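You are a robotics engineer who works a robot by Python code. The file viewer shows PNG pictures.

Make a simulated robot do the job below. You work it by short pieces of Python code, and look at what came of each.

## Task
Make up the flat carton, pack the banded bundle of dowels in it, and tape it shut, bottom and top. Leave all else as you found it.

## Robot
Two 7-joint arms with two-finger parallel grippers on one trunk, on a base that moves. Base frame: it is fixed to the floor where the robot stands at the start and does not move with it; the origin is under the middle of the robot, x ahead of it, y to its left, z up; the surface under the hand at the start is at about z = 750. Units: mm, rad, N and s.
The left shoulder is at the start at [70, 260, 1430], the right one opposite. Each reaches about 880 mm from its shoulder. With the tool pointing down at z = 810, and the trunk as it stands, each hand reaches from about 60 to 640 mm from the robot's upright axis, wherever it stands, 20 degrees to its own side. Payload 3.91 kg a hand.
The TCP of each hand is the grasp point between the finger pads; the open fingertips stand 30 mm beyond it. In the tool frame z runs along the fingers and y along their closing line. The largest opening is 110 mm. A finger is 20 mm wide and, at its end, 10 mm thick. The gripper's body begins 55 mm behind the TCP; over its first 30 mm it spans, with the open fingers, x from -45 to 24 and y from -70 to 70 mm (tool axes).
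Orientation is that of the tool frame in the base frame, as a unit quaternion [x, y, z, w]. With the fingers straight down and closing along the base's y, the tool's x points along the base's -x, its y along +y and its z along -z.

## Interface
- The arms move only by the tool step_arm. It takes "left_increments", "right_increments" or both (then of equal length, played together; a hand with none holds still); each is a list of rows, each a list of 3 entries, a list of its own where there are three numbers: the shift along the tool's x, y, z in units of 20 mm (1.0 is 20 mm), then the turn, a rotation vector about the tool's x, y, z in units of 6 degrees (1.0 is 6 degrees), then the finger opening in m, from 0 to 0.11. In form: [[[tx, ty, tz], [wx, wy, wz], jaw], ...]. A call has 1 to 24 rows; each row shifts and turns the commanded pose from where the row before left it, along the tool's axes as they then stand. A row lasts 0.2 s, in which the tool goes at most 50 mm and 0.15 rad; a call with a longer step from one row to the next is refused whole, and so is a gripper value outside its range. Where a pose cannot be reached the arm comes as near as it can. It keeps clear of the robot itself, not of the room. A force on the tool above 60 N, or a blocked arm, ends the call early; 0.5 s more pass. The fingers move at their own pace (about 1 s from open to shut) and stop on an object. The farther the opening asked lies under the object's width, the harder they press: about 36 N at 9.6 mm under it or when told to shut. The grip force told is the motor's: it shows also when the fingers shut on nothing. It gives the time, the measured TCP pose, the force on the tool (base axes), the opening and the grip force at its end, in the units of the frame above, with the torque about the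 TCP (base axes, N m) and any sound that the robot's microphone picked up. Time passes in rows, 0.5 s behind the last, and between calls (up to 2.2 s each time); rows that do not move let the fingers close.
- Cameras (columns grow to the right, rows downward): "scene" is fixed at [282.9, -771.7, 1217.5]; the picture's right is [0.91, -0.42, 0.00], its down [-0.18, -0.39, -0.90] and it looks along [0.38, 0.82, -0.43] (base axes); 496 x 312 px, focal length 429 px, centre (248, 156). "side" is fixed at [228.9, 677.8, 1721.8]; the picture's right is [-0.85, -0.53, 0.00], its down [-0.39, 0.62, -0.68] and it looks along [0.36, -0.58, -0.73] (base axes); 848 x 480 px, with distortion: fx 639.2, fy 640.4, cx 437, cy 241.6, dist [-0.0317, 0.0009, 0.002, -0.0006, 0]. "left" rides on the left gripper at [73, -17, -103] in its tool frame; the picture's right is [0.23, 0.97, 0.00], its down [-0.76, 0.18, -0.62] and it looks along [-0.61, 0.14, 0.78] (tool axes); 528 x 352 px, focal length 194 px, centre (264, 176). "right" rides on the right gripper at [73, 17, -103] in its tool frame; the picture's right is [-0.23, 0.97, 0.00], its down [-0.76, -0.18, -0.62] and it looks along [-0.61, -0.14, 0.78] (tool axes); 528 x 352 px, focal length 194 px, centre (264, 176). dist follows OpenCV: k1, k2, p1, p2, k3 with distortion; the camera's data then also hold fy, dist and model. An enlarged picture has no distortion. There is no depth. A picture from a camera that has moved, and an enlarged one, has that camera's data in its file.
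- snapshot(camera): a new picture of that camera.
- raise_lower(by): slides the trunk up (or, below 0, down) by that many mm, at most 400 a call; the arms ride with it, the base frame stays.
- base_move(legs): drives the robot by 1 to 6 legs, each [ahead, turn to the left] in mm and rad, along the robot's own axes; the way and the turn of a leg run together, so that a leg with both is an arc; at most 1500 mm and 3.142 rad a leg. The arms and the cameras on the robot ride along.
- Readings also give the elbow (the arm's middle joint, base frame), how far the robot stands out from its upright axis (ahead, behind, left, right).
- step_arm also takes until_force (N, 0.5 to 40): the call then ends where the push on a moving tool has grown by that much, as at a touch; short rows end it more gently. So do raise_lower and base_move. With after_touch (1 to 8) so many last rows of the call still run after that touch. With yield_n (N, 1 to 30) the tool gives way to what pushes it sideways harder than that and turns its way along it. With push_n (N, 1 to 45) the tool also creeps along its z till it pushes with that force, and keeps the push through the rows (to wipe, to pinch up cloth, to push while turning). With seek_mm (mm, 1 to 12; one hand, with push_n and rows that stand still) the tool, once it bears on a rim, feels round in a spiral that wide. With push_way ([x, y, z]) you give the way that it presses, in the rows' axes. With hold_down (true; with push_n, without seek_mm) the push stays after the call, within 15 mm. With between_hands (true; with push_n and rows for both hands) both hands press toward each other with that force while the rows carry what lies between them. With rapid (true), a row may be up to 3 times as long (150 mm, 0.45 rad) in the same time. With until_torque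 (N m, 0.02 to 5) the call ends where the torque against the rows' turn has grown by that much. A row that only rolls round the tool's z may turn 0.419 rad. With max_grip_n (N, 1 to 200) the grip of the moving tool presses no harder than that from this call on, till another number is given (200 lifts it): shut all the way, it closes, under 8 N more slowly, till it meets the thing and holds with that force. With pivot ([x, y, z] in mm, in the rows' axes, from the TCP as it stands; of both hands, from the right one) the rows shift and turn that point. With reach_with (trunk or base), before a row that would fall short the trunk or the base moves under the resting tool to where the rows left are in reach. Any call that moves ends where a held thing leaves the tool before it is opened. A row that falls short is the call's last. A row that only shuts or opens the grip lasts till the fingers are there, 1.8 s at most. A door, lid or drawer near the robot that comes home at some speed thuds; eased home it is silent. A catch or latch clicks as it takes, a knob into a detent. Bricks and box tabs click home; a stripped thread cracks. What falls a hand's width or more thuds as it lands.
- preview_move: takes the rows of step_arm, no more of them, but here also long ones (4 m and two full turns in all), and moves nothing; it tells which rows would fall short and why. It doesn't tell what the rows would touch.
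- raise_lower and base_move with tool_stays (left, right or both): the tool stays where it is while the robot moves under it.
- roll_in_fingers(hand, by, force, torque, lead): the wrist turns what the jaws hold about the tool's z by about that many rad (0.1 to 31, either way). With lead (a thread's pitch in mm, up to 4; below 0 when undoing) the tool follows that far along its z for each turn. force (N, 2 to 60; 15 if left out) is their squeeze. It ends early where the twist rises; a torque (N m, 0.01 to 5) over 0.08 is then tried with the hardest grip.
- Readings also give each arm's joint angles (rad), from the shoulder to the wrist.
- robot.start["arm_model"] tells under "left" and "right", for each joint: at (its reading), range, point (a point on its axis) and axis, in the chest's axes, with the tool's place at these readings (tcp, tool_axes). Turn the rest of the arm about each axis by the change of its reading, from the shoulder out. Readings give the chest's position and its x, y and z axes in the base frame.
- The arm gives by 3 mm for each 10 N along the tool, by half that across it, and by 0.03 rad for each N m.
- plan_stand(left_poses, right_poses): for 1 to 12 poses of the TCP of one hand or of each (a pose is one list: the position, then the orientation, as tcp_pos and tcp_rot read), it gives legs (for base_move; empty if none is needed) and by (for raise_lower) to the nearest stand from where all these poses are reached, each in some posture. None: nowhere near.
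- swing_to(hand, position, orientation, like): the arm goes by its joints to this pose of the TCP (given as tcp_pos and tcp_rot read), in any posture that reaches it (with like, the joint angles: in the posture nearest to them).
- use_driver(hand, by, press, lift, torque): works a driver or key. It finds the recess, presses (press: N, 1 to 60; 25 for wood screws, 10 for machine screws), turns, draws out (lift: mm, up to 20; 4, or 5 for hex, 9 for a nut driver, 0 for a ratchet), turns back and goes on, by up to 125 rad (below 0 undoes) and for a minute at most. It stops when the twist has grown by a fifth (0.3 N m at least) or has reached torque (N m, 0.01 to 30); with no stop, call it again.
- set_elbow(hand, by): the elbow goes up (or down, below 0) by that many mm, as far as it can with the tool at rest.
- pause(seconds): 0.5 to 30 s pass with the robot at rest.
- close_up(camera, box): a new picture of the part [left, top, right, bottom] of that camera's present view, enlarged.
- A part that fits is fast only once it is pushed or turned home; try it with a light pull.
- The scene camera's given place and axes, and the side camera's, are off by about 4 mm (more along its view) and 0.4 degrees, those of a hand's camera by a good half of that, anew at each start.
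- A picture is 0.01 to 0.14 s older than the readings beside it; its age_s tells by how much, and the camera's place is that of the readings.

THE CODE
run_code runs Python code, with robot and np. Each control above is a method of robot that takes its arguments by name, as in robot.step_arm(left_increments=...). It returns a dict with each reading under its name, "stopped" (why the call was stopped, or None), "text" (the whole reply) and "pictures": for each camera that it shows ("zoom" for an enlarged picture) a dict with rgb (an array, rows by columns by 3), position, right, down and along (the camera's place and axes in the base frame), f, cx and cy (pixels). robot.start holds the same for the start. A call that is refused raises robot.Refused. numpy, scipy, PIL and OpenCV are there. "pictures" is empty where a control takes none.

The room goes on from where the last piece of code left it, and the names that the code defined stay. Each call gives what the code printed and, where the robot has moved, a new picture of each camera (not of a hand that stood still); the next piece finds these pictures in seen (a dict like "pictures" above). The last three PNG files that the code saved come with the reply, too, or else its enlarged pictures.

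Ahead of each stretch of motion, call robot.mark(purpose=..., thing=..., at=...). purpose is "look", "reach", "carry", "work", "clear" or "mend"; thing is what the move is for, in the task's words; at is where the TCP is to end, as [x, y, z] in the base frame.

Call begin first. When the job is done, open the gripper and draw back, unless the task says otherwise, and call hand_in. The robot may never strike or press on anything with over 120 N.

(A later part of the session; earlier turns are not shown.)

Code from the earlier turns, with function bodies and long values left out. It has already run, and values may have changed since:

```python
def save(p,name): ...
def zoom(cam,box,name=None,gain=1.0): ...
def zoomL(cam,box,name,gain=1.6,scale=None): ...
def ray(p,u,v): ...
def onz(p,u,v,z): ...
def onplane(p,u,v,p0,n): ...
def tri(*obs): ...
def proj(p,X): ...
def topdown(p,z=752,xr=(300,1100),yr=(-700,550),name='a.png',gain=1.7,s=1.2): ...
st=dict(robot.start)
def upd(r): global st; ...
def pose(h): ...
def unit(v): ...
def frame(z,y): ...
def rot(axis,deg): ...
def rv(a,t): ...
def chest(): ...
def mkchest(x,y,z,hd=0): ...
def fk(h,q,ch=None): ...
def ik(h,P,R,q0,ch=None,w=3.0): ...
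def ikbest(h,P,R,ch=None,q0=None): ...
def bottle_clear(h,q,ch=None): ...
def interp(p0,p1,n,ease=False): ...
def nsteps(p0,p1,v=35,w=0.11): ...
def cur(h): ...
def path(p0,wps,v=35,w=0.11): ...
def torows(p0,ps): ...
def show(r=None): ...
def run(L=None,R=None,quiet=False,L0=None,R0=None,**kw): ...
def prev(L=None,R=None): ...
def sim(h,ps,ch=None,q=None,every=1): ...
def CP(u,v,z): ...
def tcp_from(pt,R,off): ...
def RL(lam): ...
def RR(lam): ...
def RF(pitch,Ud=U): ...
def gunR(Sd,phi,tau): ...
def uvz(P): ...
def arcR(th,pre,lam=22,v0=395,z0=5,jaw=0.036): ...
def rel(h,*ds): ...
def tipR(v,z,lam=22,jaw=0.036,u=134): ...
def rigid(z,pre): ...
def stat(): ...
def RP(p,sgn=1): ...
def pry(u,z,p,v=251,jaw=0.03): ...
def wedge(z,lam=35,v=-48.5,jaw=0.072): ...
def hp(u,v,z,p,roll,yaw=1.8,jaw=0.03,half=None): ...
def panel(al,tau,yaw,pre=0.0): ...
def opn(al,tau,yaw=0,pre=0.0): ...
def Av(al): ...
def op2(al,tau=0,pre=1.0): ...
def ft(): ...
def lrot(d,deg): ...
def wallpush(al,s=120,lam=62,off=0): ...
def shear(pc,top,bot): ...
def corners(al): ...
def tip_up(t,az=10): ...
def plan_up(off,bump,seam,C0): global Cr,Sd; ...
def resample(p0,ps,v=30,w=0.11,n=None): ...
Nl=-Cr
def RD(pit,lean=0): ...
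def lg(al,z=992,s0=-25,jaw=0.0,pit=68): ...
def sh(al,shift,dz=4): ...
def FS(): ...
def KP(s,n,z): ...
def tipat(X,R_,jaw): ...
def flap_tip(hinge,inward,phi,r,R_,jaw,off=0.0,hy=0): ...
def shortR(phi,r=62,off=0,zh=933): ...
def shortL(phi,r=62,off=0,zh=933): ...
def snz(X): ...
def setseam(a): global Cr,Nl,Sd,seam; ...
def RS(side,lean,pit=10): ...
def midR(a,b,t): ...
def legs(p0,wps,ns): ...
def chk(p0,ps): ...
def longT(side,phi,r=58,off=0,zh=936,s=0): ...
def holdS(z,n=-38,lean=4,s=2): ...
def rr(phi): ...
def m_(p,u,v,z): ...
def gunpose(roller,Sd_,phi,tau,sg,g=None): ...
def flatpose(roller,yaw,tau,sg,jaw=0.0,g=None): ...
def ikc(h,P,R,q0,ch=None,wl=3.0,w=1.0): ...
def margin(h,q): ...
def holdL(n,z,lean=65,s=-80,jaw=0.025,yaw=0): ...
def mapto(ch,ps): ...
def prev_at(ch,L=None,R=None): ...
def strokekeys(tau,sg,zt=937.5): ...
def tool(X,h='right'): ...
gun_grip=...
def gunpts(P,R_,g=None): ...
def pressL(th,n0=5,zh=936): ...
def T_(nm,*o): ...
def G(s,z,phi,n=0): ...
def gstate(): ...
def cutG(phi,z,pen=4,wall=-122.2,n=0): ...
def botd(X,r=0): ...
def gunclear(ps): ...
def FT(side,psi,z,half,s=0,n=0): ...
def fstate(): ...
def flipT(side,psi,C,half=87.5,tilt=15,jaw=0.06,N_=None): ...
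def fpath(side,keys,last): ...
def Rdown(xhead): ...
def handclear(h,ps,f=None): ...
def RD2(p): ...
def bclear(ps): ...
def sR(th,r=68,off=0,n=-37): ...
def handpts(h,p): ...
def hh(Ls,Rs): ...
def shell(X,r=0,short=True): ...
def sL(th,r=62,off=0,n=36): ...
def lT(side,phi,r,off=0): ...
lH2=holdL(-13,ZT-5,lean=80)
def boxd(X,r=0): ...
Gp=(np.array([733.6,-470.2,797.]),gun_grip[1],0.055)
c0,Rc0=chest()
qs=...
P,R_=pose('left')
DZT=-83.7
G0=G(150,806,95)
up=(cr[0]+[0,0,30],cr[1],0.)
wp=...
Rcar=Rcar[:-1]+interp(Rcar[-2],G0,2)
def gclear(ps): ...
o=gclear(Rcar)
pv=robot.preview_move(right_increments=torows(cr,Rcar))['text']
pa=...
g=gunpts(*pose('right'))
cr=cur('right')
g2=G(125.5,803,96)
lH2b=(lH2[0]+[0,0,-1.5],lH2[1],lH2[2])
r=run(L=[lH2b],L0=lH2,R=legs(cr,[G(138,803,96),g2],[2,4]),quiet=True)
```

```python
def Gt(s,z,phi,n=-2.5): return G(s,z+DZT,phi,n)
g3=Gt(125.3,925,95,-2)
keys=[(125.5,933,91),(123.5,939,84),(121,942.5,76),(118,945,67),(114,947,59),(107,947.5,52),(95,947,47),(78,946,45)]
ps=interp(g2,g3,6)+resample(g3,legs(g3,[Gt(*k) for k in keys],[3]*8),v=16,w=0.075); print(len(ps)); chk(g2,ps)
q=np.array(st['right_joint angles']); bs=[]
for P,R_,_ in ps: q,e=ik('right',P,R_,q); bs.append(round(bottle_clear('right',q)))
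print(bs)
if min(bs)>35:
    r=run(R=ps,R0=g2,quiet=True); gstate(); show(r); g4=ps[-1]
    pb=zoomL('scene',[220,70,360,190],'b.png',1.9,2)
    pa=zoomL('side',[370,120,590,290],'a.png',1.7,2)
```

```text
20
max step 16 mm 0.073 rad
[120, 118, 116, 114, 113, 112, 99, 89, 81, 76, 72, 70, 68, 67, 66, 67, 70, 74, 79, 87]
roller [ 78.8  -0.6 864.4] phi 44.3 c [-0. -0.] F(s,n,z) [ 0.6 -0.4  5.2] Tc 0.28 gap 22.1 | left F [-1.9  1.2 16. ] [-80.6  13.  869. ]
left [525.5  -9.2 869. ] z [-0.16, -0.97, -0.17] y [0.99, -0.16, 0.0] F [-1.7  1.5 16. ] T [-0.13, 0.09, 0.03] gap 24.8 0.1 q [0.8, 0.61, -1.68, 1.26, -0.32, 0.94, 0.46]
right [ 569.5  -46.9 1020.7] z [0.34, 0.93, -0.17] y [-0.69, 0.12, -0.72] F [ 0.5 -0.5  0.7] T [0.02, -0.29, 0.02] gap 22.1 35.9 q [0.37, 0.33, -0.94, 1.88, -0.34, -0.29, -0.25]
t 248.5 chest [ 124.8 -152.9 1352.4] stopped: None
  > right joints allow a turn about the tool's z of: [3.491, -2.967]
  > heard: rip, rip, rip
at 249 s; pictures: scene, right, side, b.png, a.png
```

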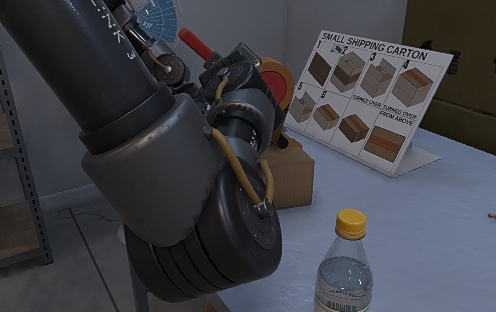

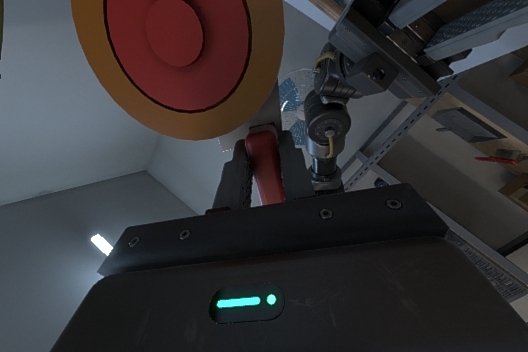

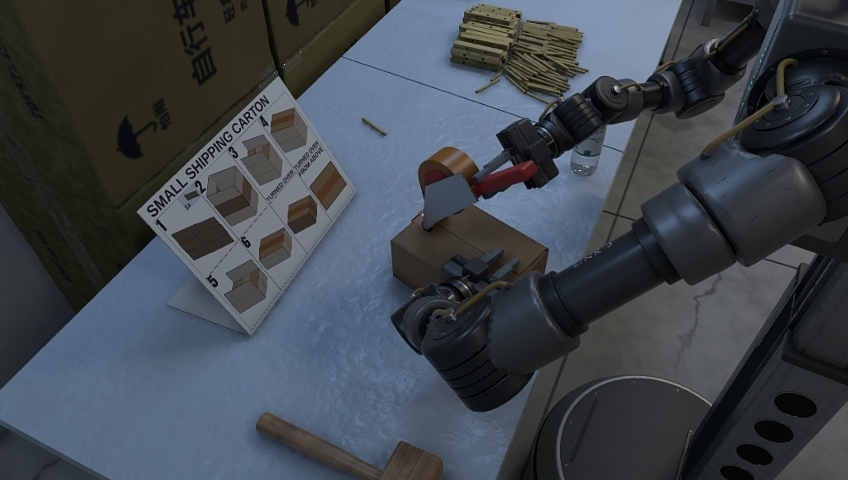

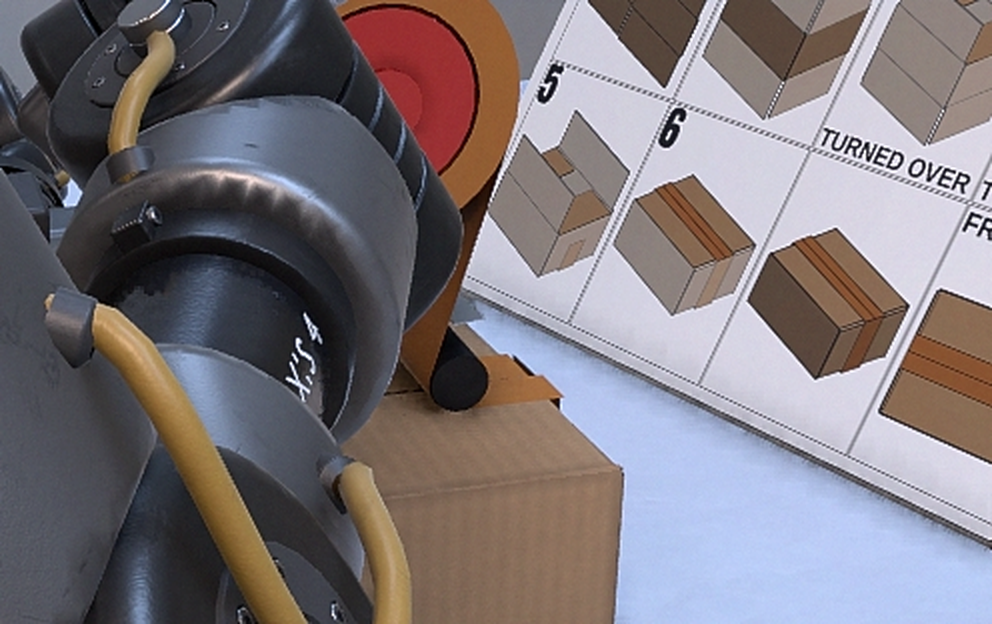

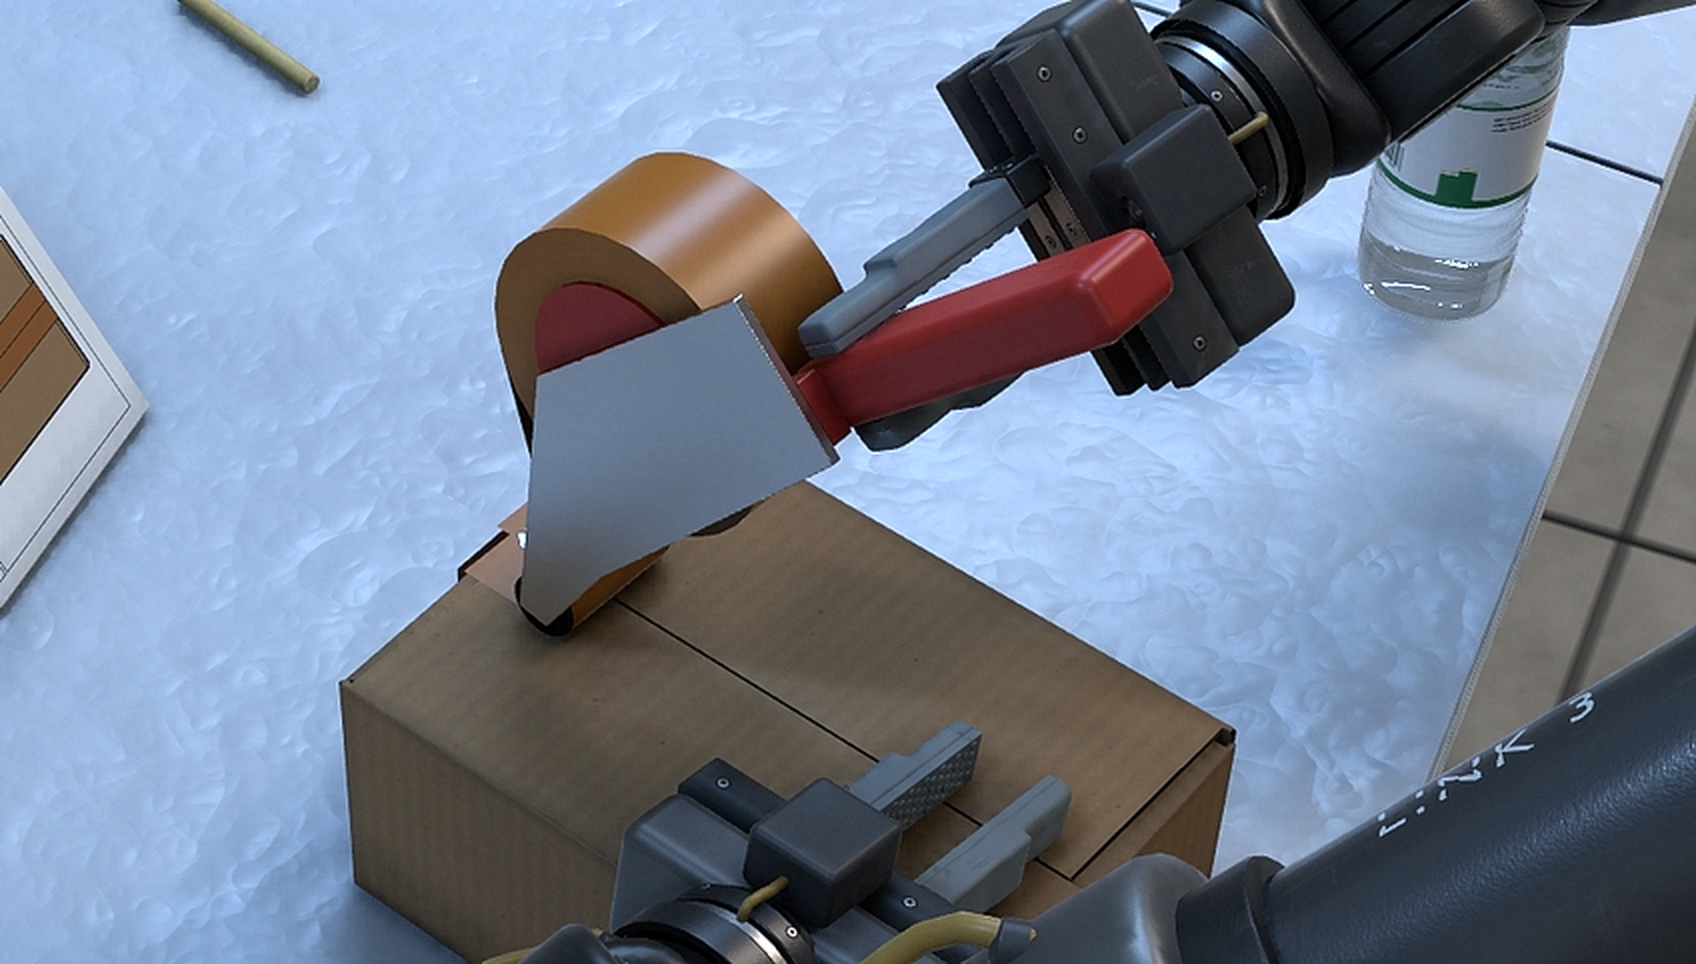

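```python
DZT=-84.5
g5=Gt(-12,945.5,45)
r=run(R=interp(g4,g5,6),R0=g4,quiet=True); gstate(); show(r)
if not r['stopped']:
    up=np.array([0,0,12.])
    lA=(lH2b[0]+up,lH2[1],lH2[2]); lB=(lH2b[0]+up+np.array([0,0,1.])+Nl*64,lH2[1],lH2[2]); lH3=(lH2b[0]+Nl*66+np.array([0,0,-0.5]),lH2[1],lH2[2])
    robot.mark(purpose='work',thing='carton (hold it beside the seam)',at=lH3[0].tolist())
    r=run(L=legs(lH2b,[lA,lB,lH3],[2,3,3]),L0=lH2b,quiet=True); gstate(); show(r)
pb=zoomL('scene',[150,70,350,220],'b.png',1.9,2)
pa=zoomL('side',[380,120,600,290],'a.png',1.7,2)
```

```text
roller [ -8.8  -1.6 863.1] phi 44.0 c [-0. -0.] F(s,n,z) [ 0.3 -0.5  7.1] Tc 0.48 gap 22.1 | left F [-1.6  1.7 16.4] [-80.3  13.  869. ]
left [525.7  -9.3 869. ] z [-0.15, -0.97, -0.17] y [0.99, -0.16, 0.0] F [-1.3  1.9 16.4] T [-0.11, 0.1, 0.02] gap 24.8 0.1 q [0.8, 0.61, -1.68, 1.26, -0.32, 0.93, 0.46]
right [ 482.   -33.6 1018.8] z [0.34, 0.92, -0.17] y [-0.69, 0.12, -0.72] F [ 0.2 -0.5  2.6] T [-0.04, -0.48, -0.08] gap 22.1 36.2 q [0.19, 0.31, -1.0, 2.05, -0.22, -0.44, -0.42]
t 250.1 chest [ 124.9 -153.  1352.4] stopped: None
  > right joints allow a turn about the tool's z of: [3.491, -2.618]
  > heard: rip
roller [ -9.6  -0.5 864.5] phi 44.1 c [-0. -0.] F(s,n,z) [ 0.4 -0.1  7.7] Tc 0.66 gap 22.1 | left F [-0.3  0.2 14.3] [-79.5  78.8 868.4]
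left [536.7  55.6 868.4] z [-0.16, -0.97, -0.16] y [0.99, -0.16, 0.01] F [-0.3  0.2 14.3] T [-0.41, 0.1, -0.03] gap 24.8 0.0 q [0.84, 0.67, -1.72, 1.15, -0.35, 1.1, 0.4]
right [ 481.6  -32.8 1020.4] z [0.34, 0.93, -0.17] y [-0.69, 0.12, -0.72] F [ 0.4 -0.2  3.2] T [0.0, -0.67, 0.04] gap 22.1 35.8 q [0.19, 0.31, -1.0, 2.05, -0.22, -0.43, -0.42]
t 252.0 chest [ 125.2 -153.4 1352.7] stopped: None
  > left joints allow a turn about the tool's z of: [4.538, -3.491]
at 252 s; pictures: scene, right, left, side, b.png, a.png
```

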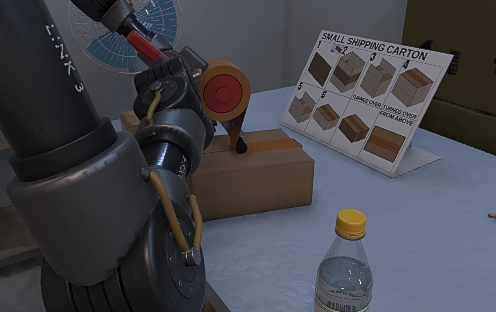

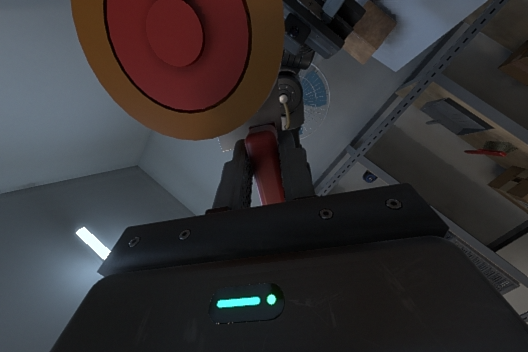

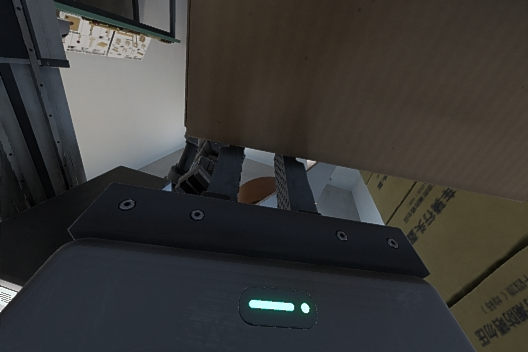

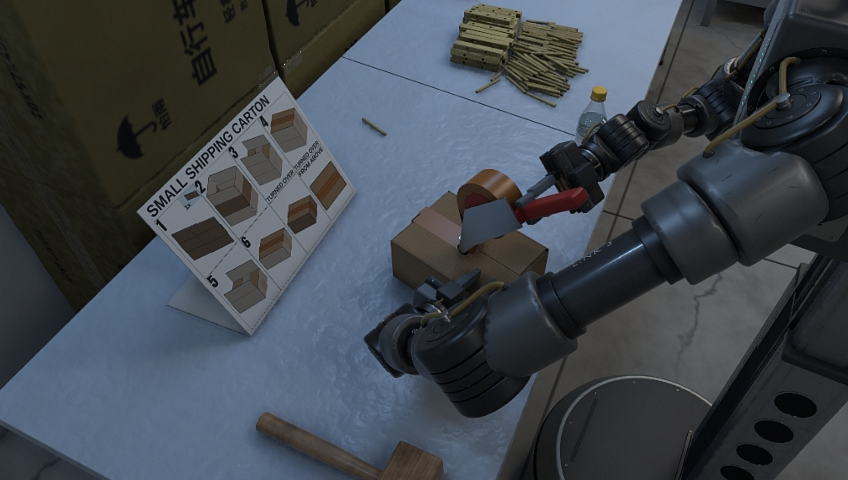

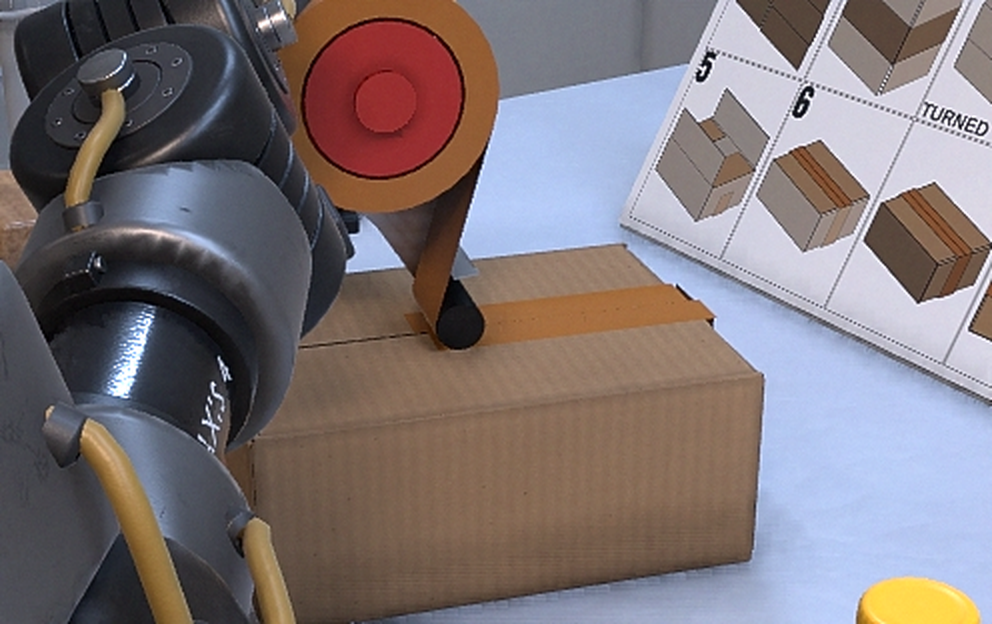

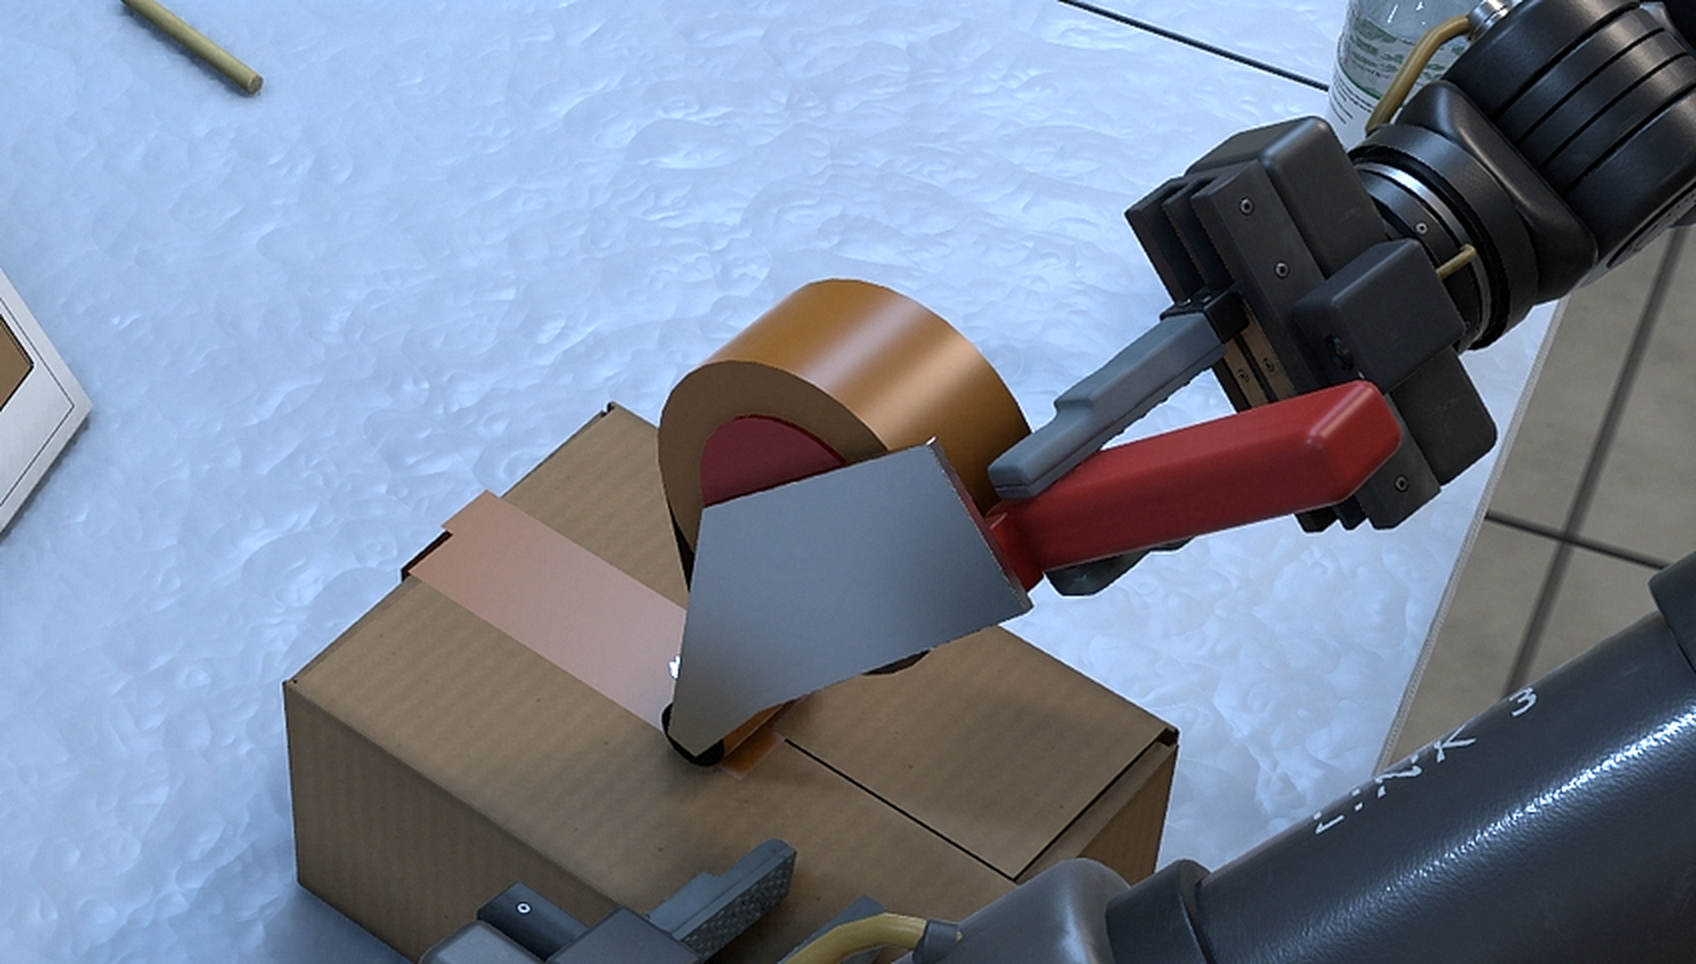

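```python
keys=[(-60,945.7,38),(-112,945.5,32),(-121,945.5,31),(-129,945,30),(-136,941.5,30),(-140.5,936,30),(-140,931,30),(-135.5,927.5,30),(-131,925,30)]
Rs=legs(g5,[Gt(*k) for k in keys],[3,3,1,1,1,1,1,1,1]); chk(g5,Rs); g8=Rs[-1]
lH4=(lH3[0]+np.array([0,0,-1.5]),lH3[1],lH3[2])
pv=robot.preview_move(right_increments=torows(g5,Rs+[Gt(-130,886,30),Gt(-138,879,60)]))['text']; print(pv)
if 'every row' in pv:
    robot.mark(purpose='work',thing='tape on the carton top',at=Gt(-130,887,30)[0].tolist())
    r=run(L=[lH4],L0=lH3,R=Rs,R0=g5,quiet=True); gstate(); show(r)
    pb=zoomL('scene',[120,100,260,215],'b.png',2.0,2)
    pl=zoomL('left',[100,0,300,200],'a.png',1.5,1)
```

```text
max step 23 mm 0.041 rad
every row is in reach
roller [-137.5   -0.8  836.8] phi 31.2 c [0. 0.] F(s,n,z) [-6.5  0.3  0.8] Tc -0.84 gap 22.1 | left F [ 0.8 -0.5 20.4] [-79.2  80.8 867.7]
left [537.3  57.5 867.7] z [-0.16, -0.98, -0.15] y [0.99, -0.16, 0.01] F [ 0.7 -0.6 20.4] T [-0.54, 0.19, 0.05] gap 24.8 0.0 q [0.83, 0.66, -1.72, 1.13, -0.35, 1.12, 0.4]
right [323.7  -8.2 964.2] z [0.37, 0.92, -0.13] y [-0.51, 0.08, -0.86] F [-6.4  1.3 -3.7] T [0.01, 0.85, 0.16] gap 22.1 36.1 q [-0.21, 0.25, -1.17, 2.0, 0.08, -0.25, -1.15]
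t 254.9 chest [ 124.3 -153.1 1352.4] stopped: None
  > left joints allow a turn about the tool's z of: [4.712, -3.491]
  > right joints allow a turn about the tool's z of: [4.363, -1.92]
  > heard: rip, rip
at 255 s; pictures: scene, right, side, b.png, a.png
```

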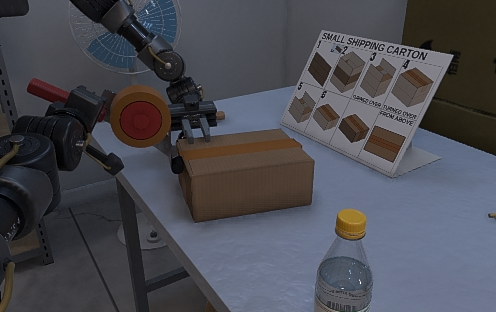

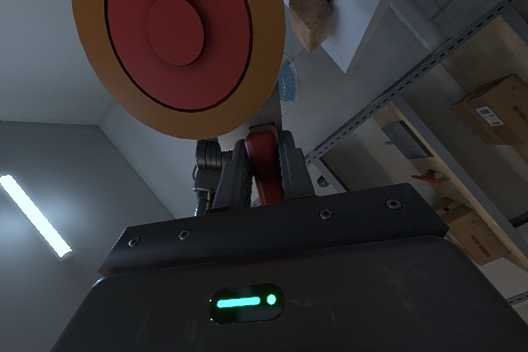

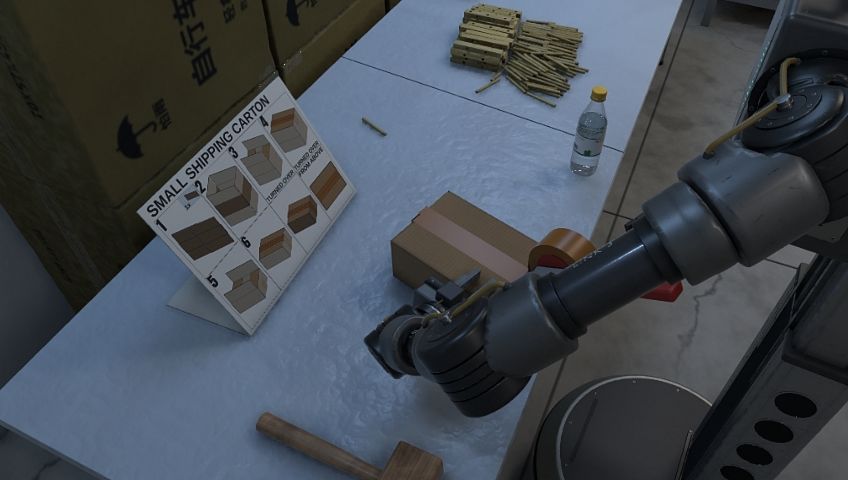

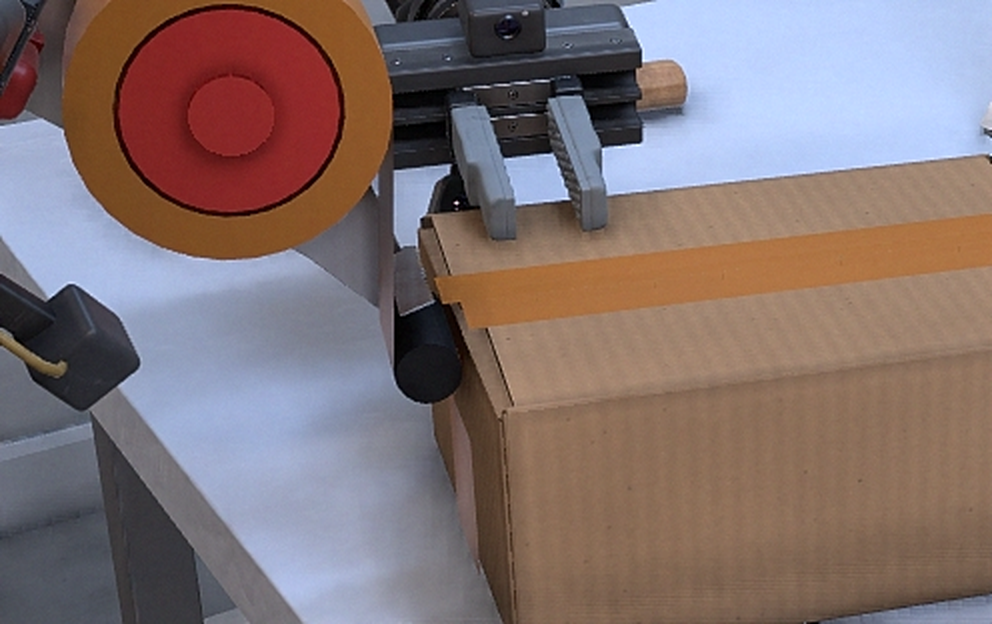

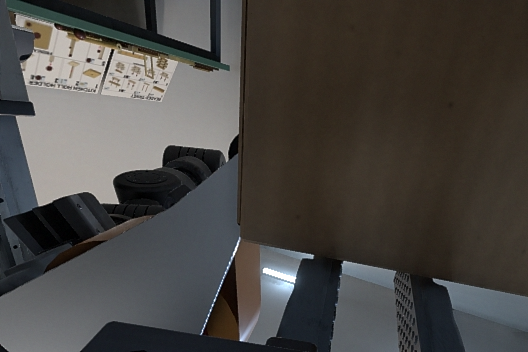

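```python
Rs=legs(g8,[Gt(-132.3,918,30),Gt(-132.3,887,30)],[1,4]); g9=Rs[-1]
r=run(R=Rs,R0=g8,quiet=True); gstate(); show(r)
if not r['stopped']:
    Rs=[cutG(p,z+DZT,pen=4,wall=-125.0,n=-2.5) for p,z in [(33,886),(37,884.5),(41,883),(45,882),(48,881),(51,880),(54,879.5),(57,879),(60,878.5)]]; chk(g9,Rs); g10=Rs[-1]
    robot.mark(purpose='work',thing='tape (cut it)',at=g10[0].tolist())
    r=run(R=Rs,R0=g9,quiet=True); gstate(); show(r)
pb=zoomL('scene',[130,115,250,225],'b.png',2.2,2)
pl=zoomL('left',[100,0,300,200],'a.png',1.5,1)
```

```text
roller [-135.9   -1.1  800.8] phi 30.9 c [ 0. -0.] F(s,n,z) [-4.8 -0.6  1.4] Tc -0.70 gap 22.1 | left F [-0.8  0.2 19.7] [-79.2  80.8 867.6]
left [537.3  57.5 867.6] z [-0.16, -0.98, -0.15] y [0.99, -0.16, 0.0] F [-0.8  0.3 19.7] T [-0.52, 0.22, 0.0] gap 24.8 0.2 q [0.83, 0.66, -1.72, 1.13, -0.35, 1.12, 0.4]
right [324.5  -8.3 927.3] z [0.37, 0.92, -0.13] y [-0.51, 0.08, -0.86] F [-4.8  0.1 -3.1] T [-0.02, 0.71, 0.08] gap 22.1 36.0 q [-0.21, 0.24, -1.17, 1.88, 0.07, -0.13, -1.14]
t 256.4 chest [ 124.7 -153.2 1352.4] stopped: None
  > right joints allow a turn about the tool's z of: [4.363, -2.094]
  > heard: rip, snap, rip
max step 13 mm 0.070 rad
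roller [-147.7   -0.7  796. ] phi 61.1 c [ 0. -0.] F(s,n,z) [-8.6 -3.2  6.7] Tc -0.87 gap 22.1 | left F [ 0.4  0.7 18.3] [-79.7  80.6 867.6]
left [536.8  57.4 867.6] z [-0.16, -0.98, -0.15] y [0.99, -0.16, 0.01] F [ 0.5  0.6 18.3] T [-0.53, 0.18, 0.01] gap 24.8 0.0 q [0.83, 0.66, -1.72, 1.13, -0.35, 1.12, 0.4]
right [395.  -20.1 977.5] z [0.27, 0.94, -0.22] y [-0.87, 0.13, -0.48] F [-9.  -1.8  2.2] T [0.02, 0.88, 0.14] gap 22.1 35.7 q [0.0, 0.28, -1.05, 2.05, -0.2, -0.43, -0.32]
t 258.7 chest [ 123.5 -151.6 1351.9] stopped: None
  > right joints allow a turn about the tool's z of: [3.491, -2.793]
  > heard: snap
at 259 s; pictures: scene, right, side, b.png, a.png
```

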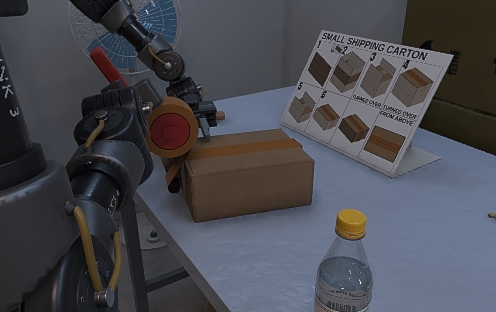

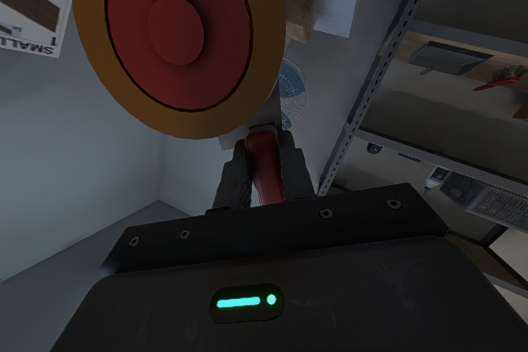

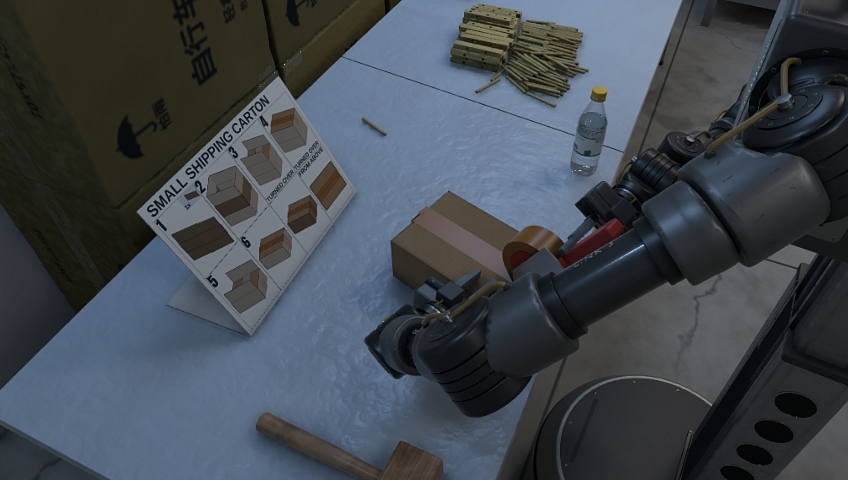

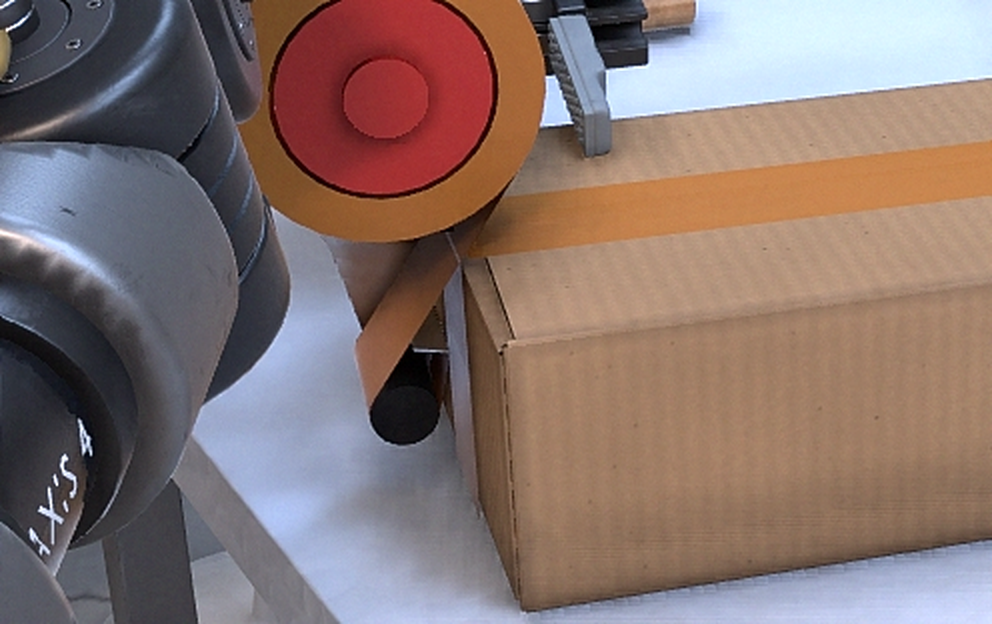

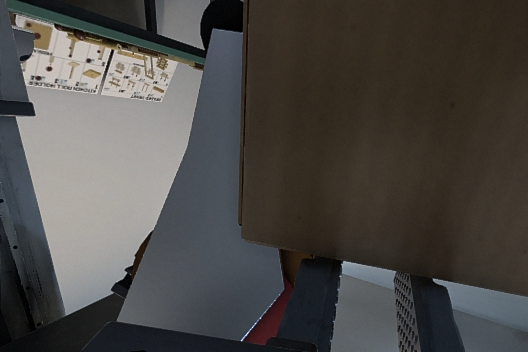

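```python
B1=Gt(-180,892,54,-4)
robot.mark(purpose='clear',thing='carton',at=B1[0].tolist())
r=run(R=interp(g10,B1,3),R0=g10,quiet=True); gstate(); show(r)
pb=zoomL('scene',[160,140,230,215],'b.png',2.3,3)
pl=zoomL('left',[100,0,300,200],'a.png',1.8,2)
pa=zoomL('side',[470,230,580,345],'c.png',2.2,2)
```

```text
roller [-183.    -3.1  807.4] phi 54.5 c [-0. -0.] F(s,n,z) [-0.2 -0.3  0. ] Tc -0.25 gap 22.1 | left F [ 0.   0.6 19.8] [-78.9  80.7 867.6]
left [537.6  57.4 867.6] z [-0.15, -0.98, -0.15] y [0.99, -0.16, 0.01] F [ 0.1  0.6 19.8] T [-0.54, 0.2, 0.03] gap 24.8 0.0 q [0.83, 0.66, -1.72, 1.13, -0.35, 1.12, 0.4]
right [339.4 -12.8 980.7] z [0.3, 0.93, -0.21] y [-0.8, 0.13, -0.58] F [-0.3 -0.3 -4.5] T [0.0, 0.25, -0.02] gap 22.1 35.9 q [-0.16, 0.25, -1.12, 2.09, -0.05, -0.44, -0.65]
t 259.7 chest [ 125.  -152.7 1351.4] stopped: None
  > right joints allow a turn about the tool's z of: [3.84, -2.443]
at 260 s; pictures: scene, right, side, b.png, a.png, c.png
```

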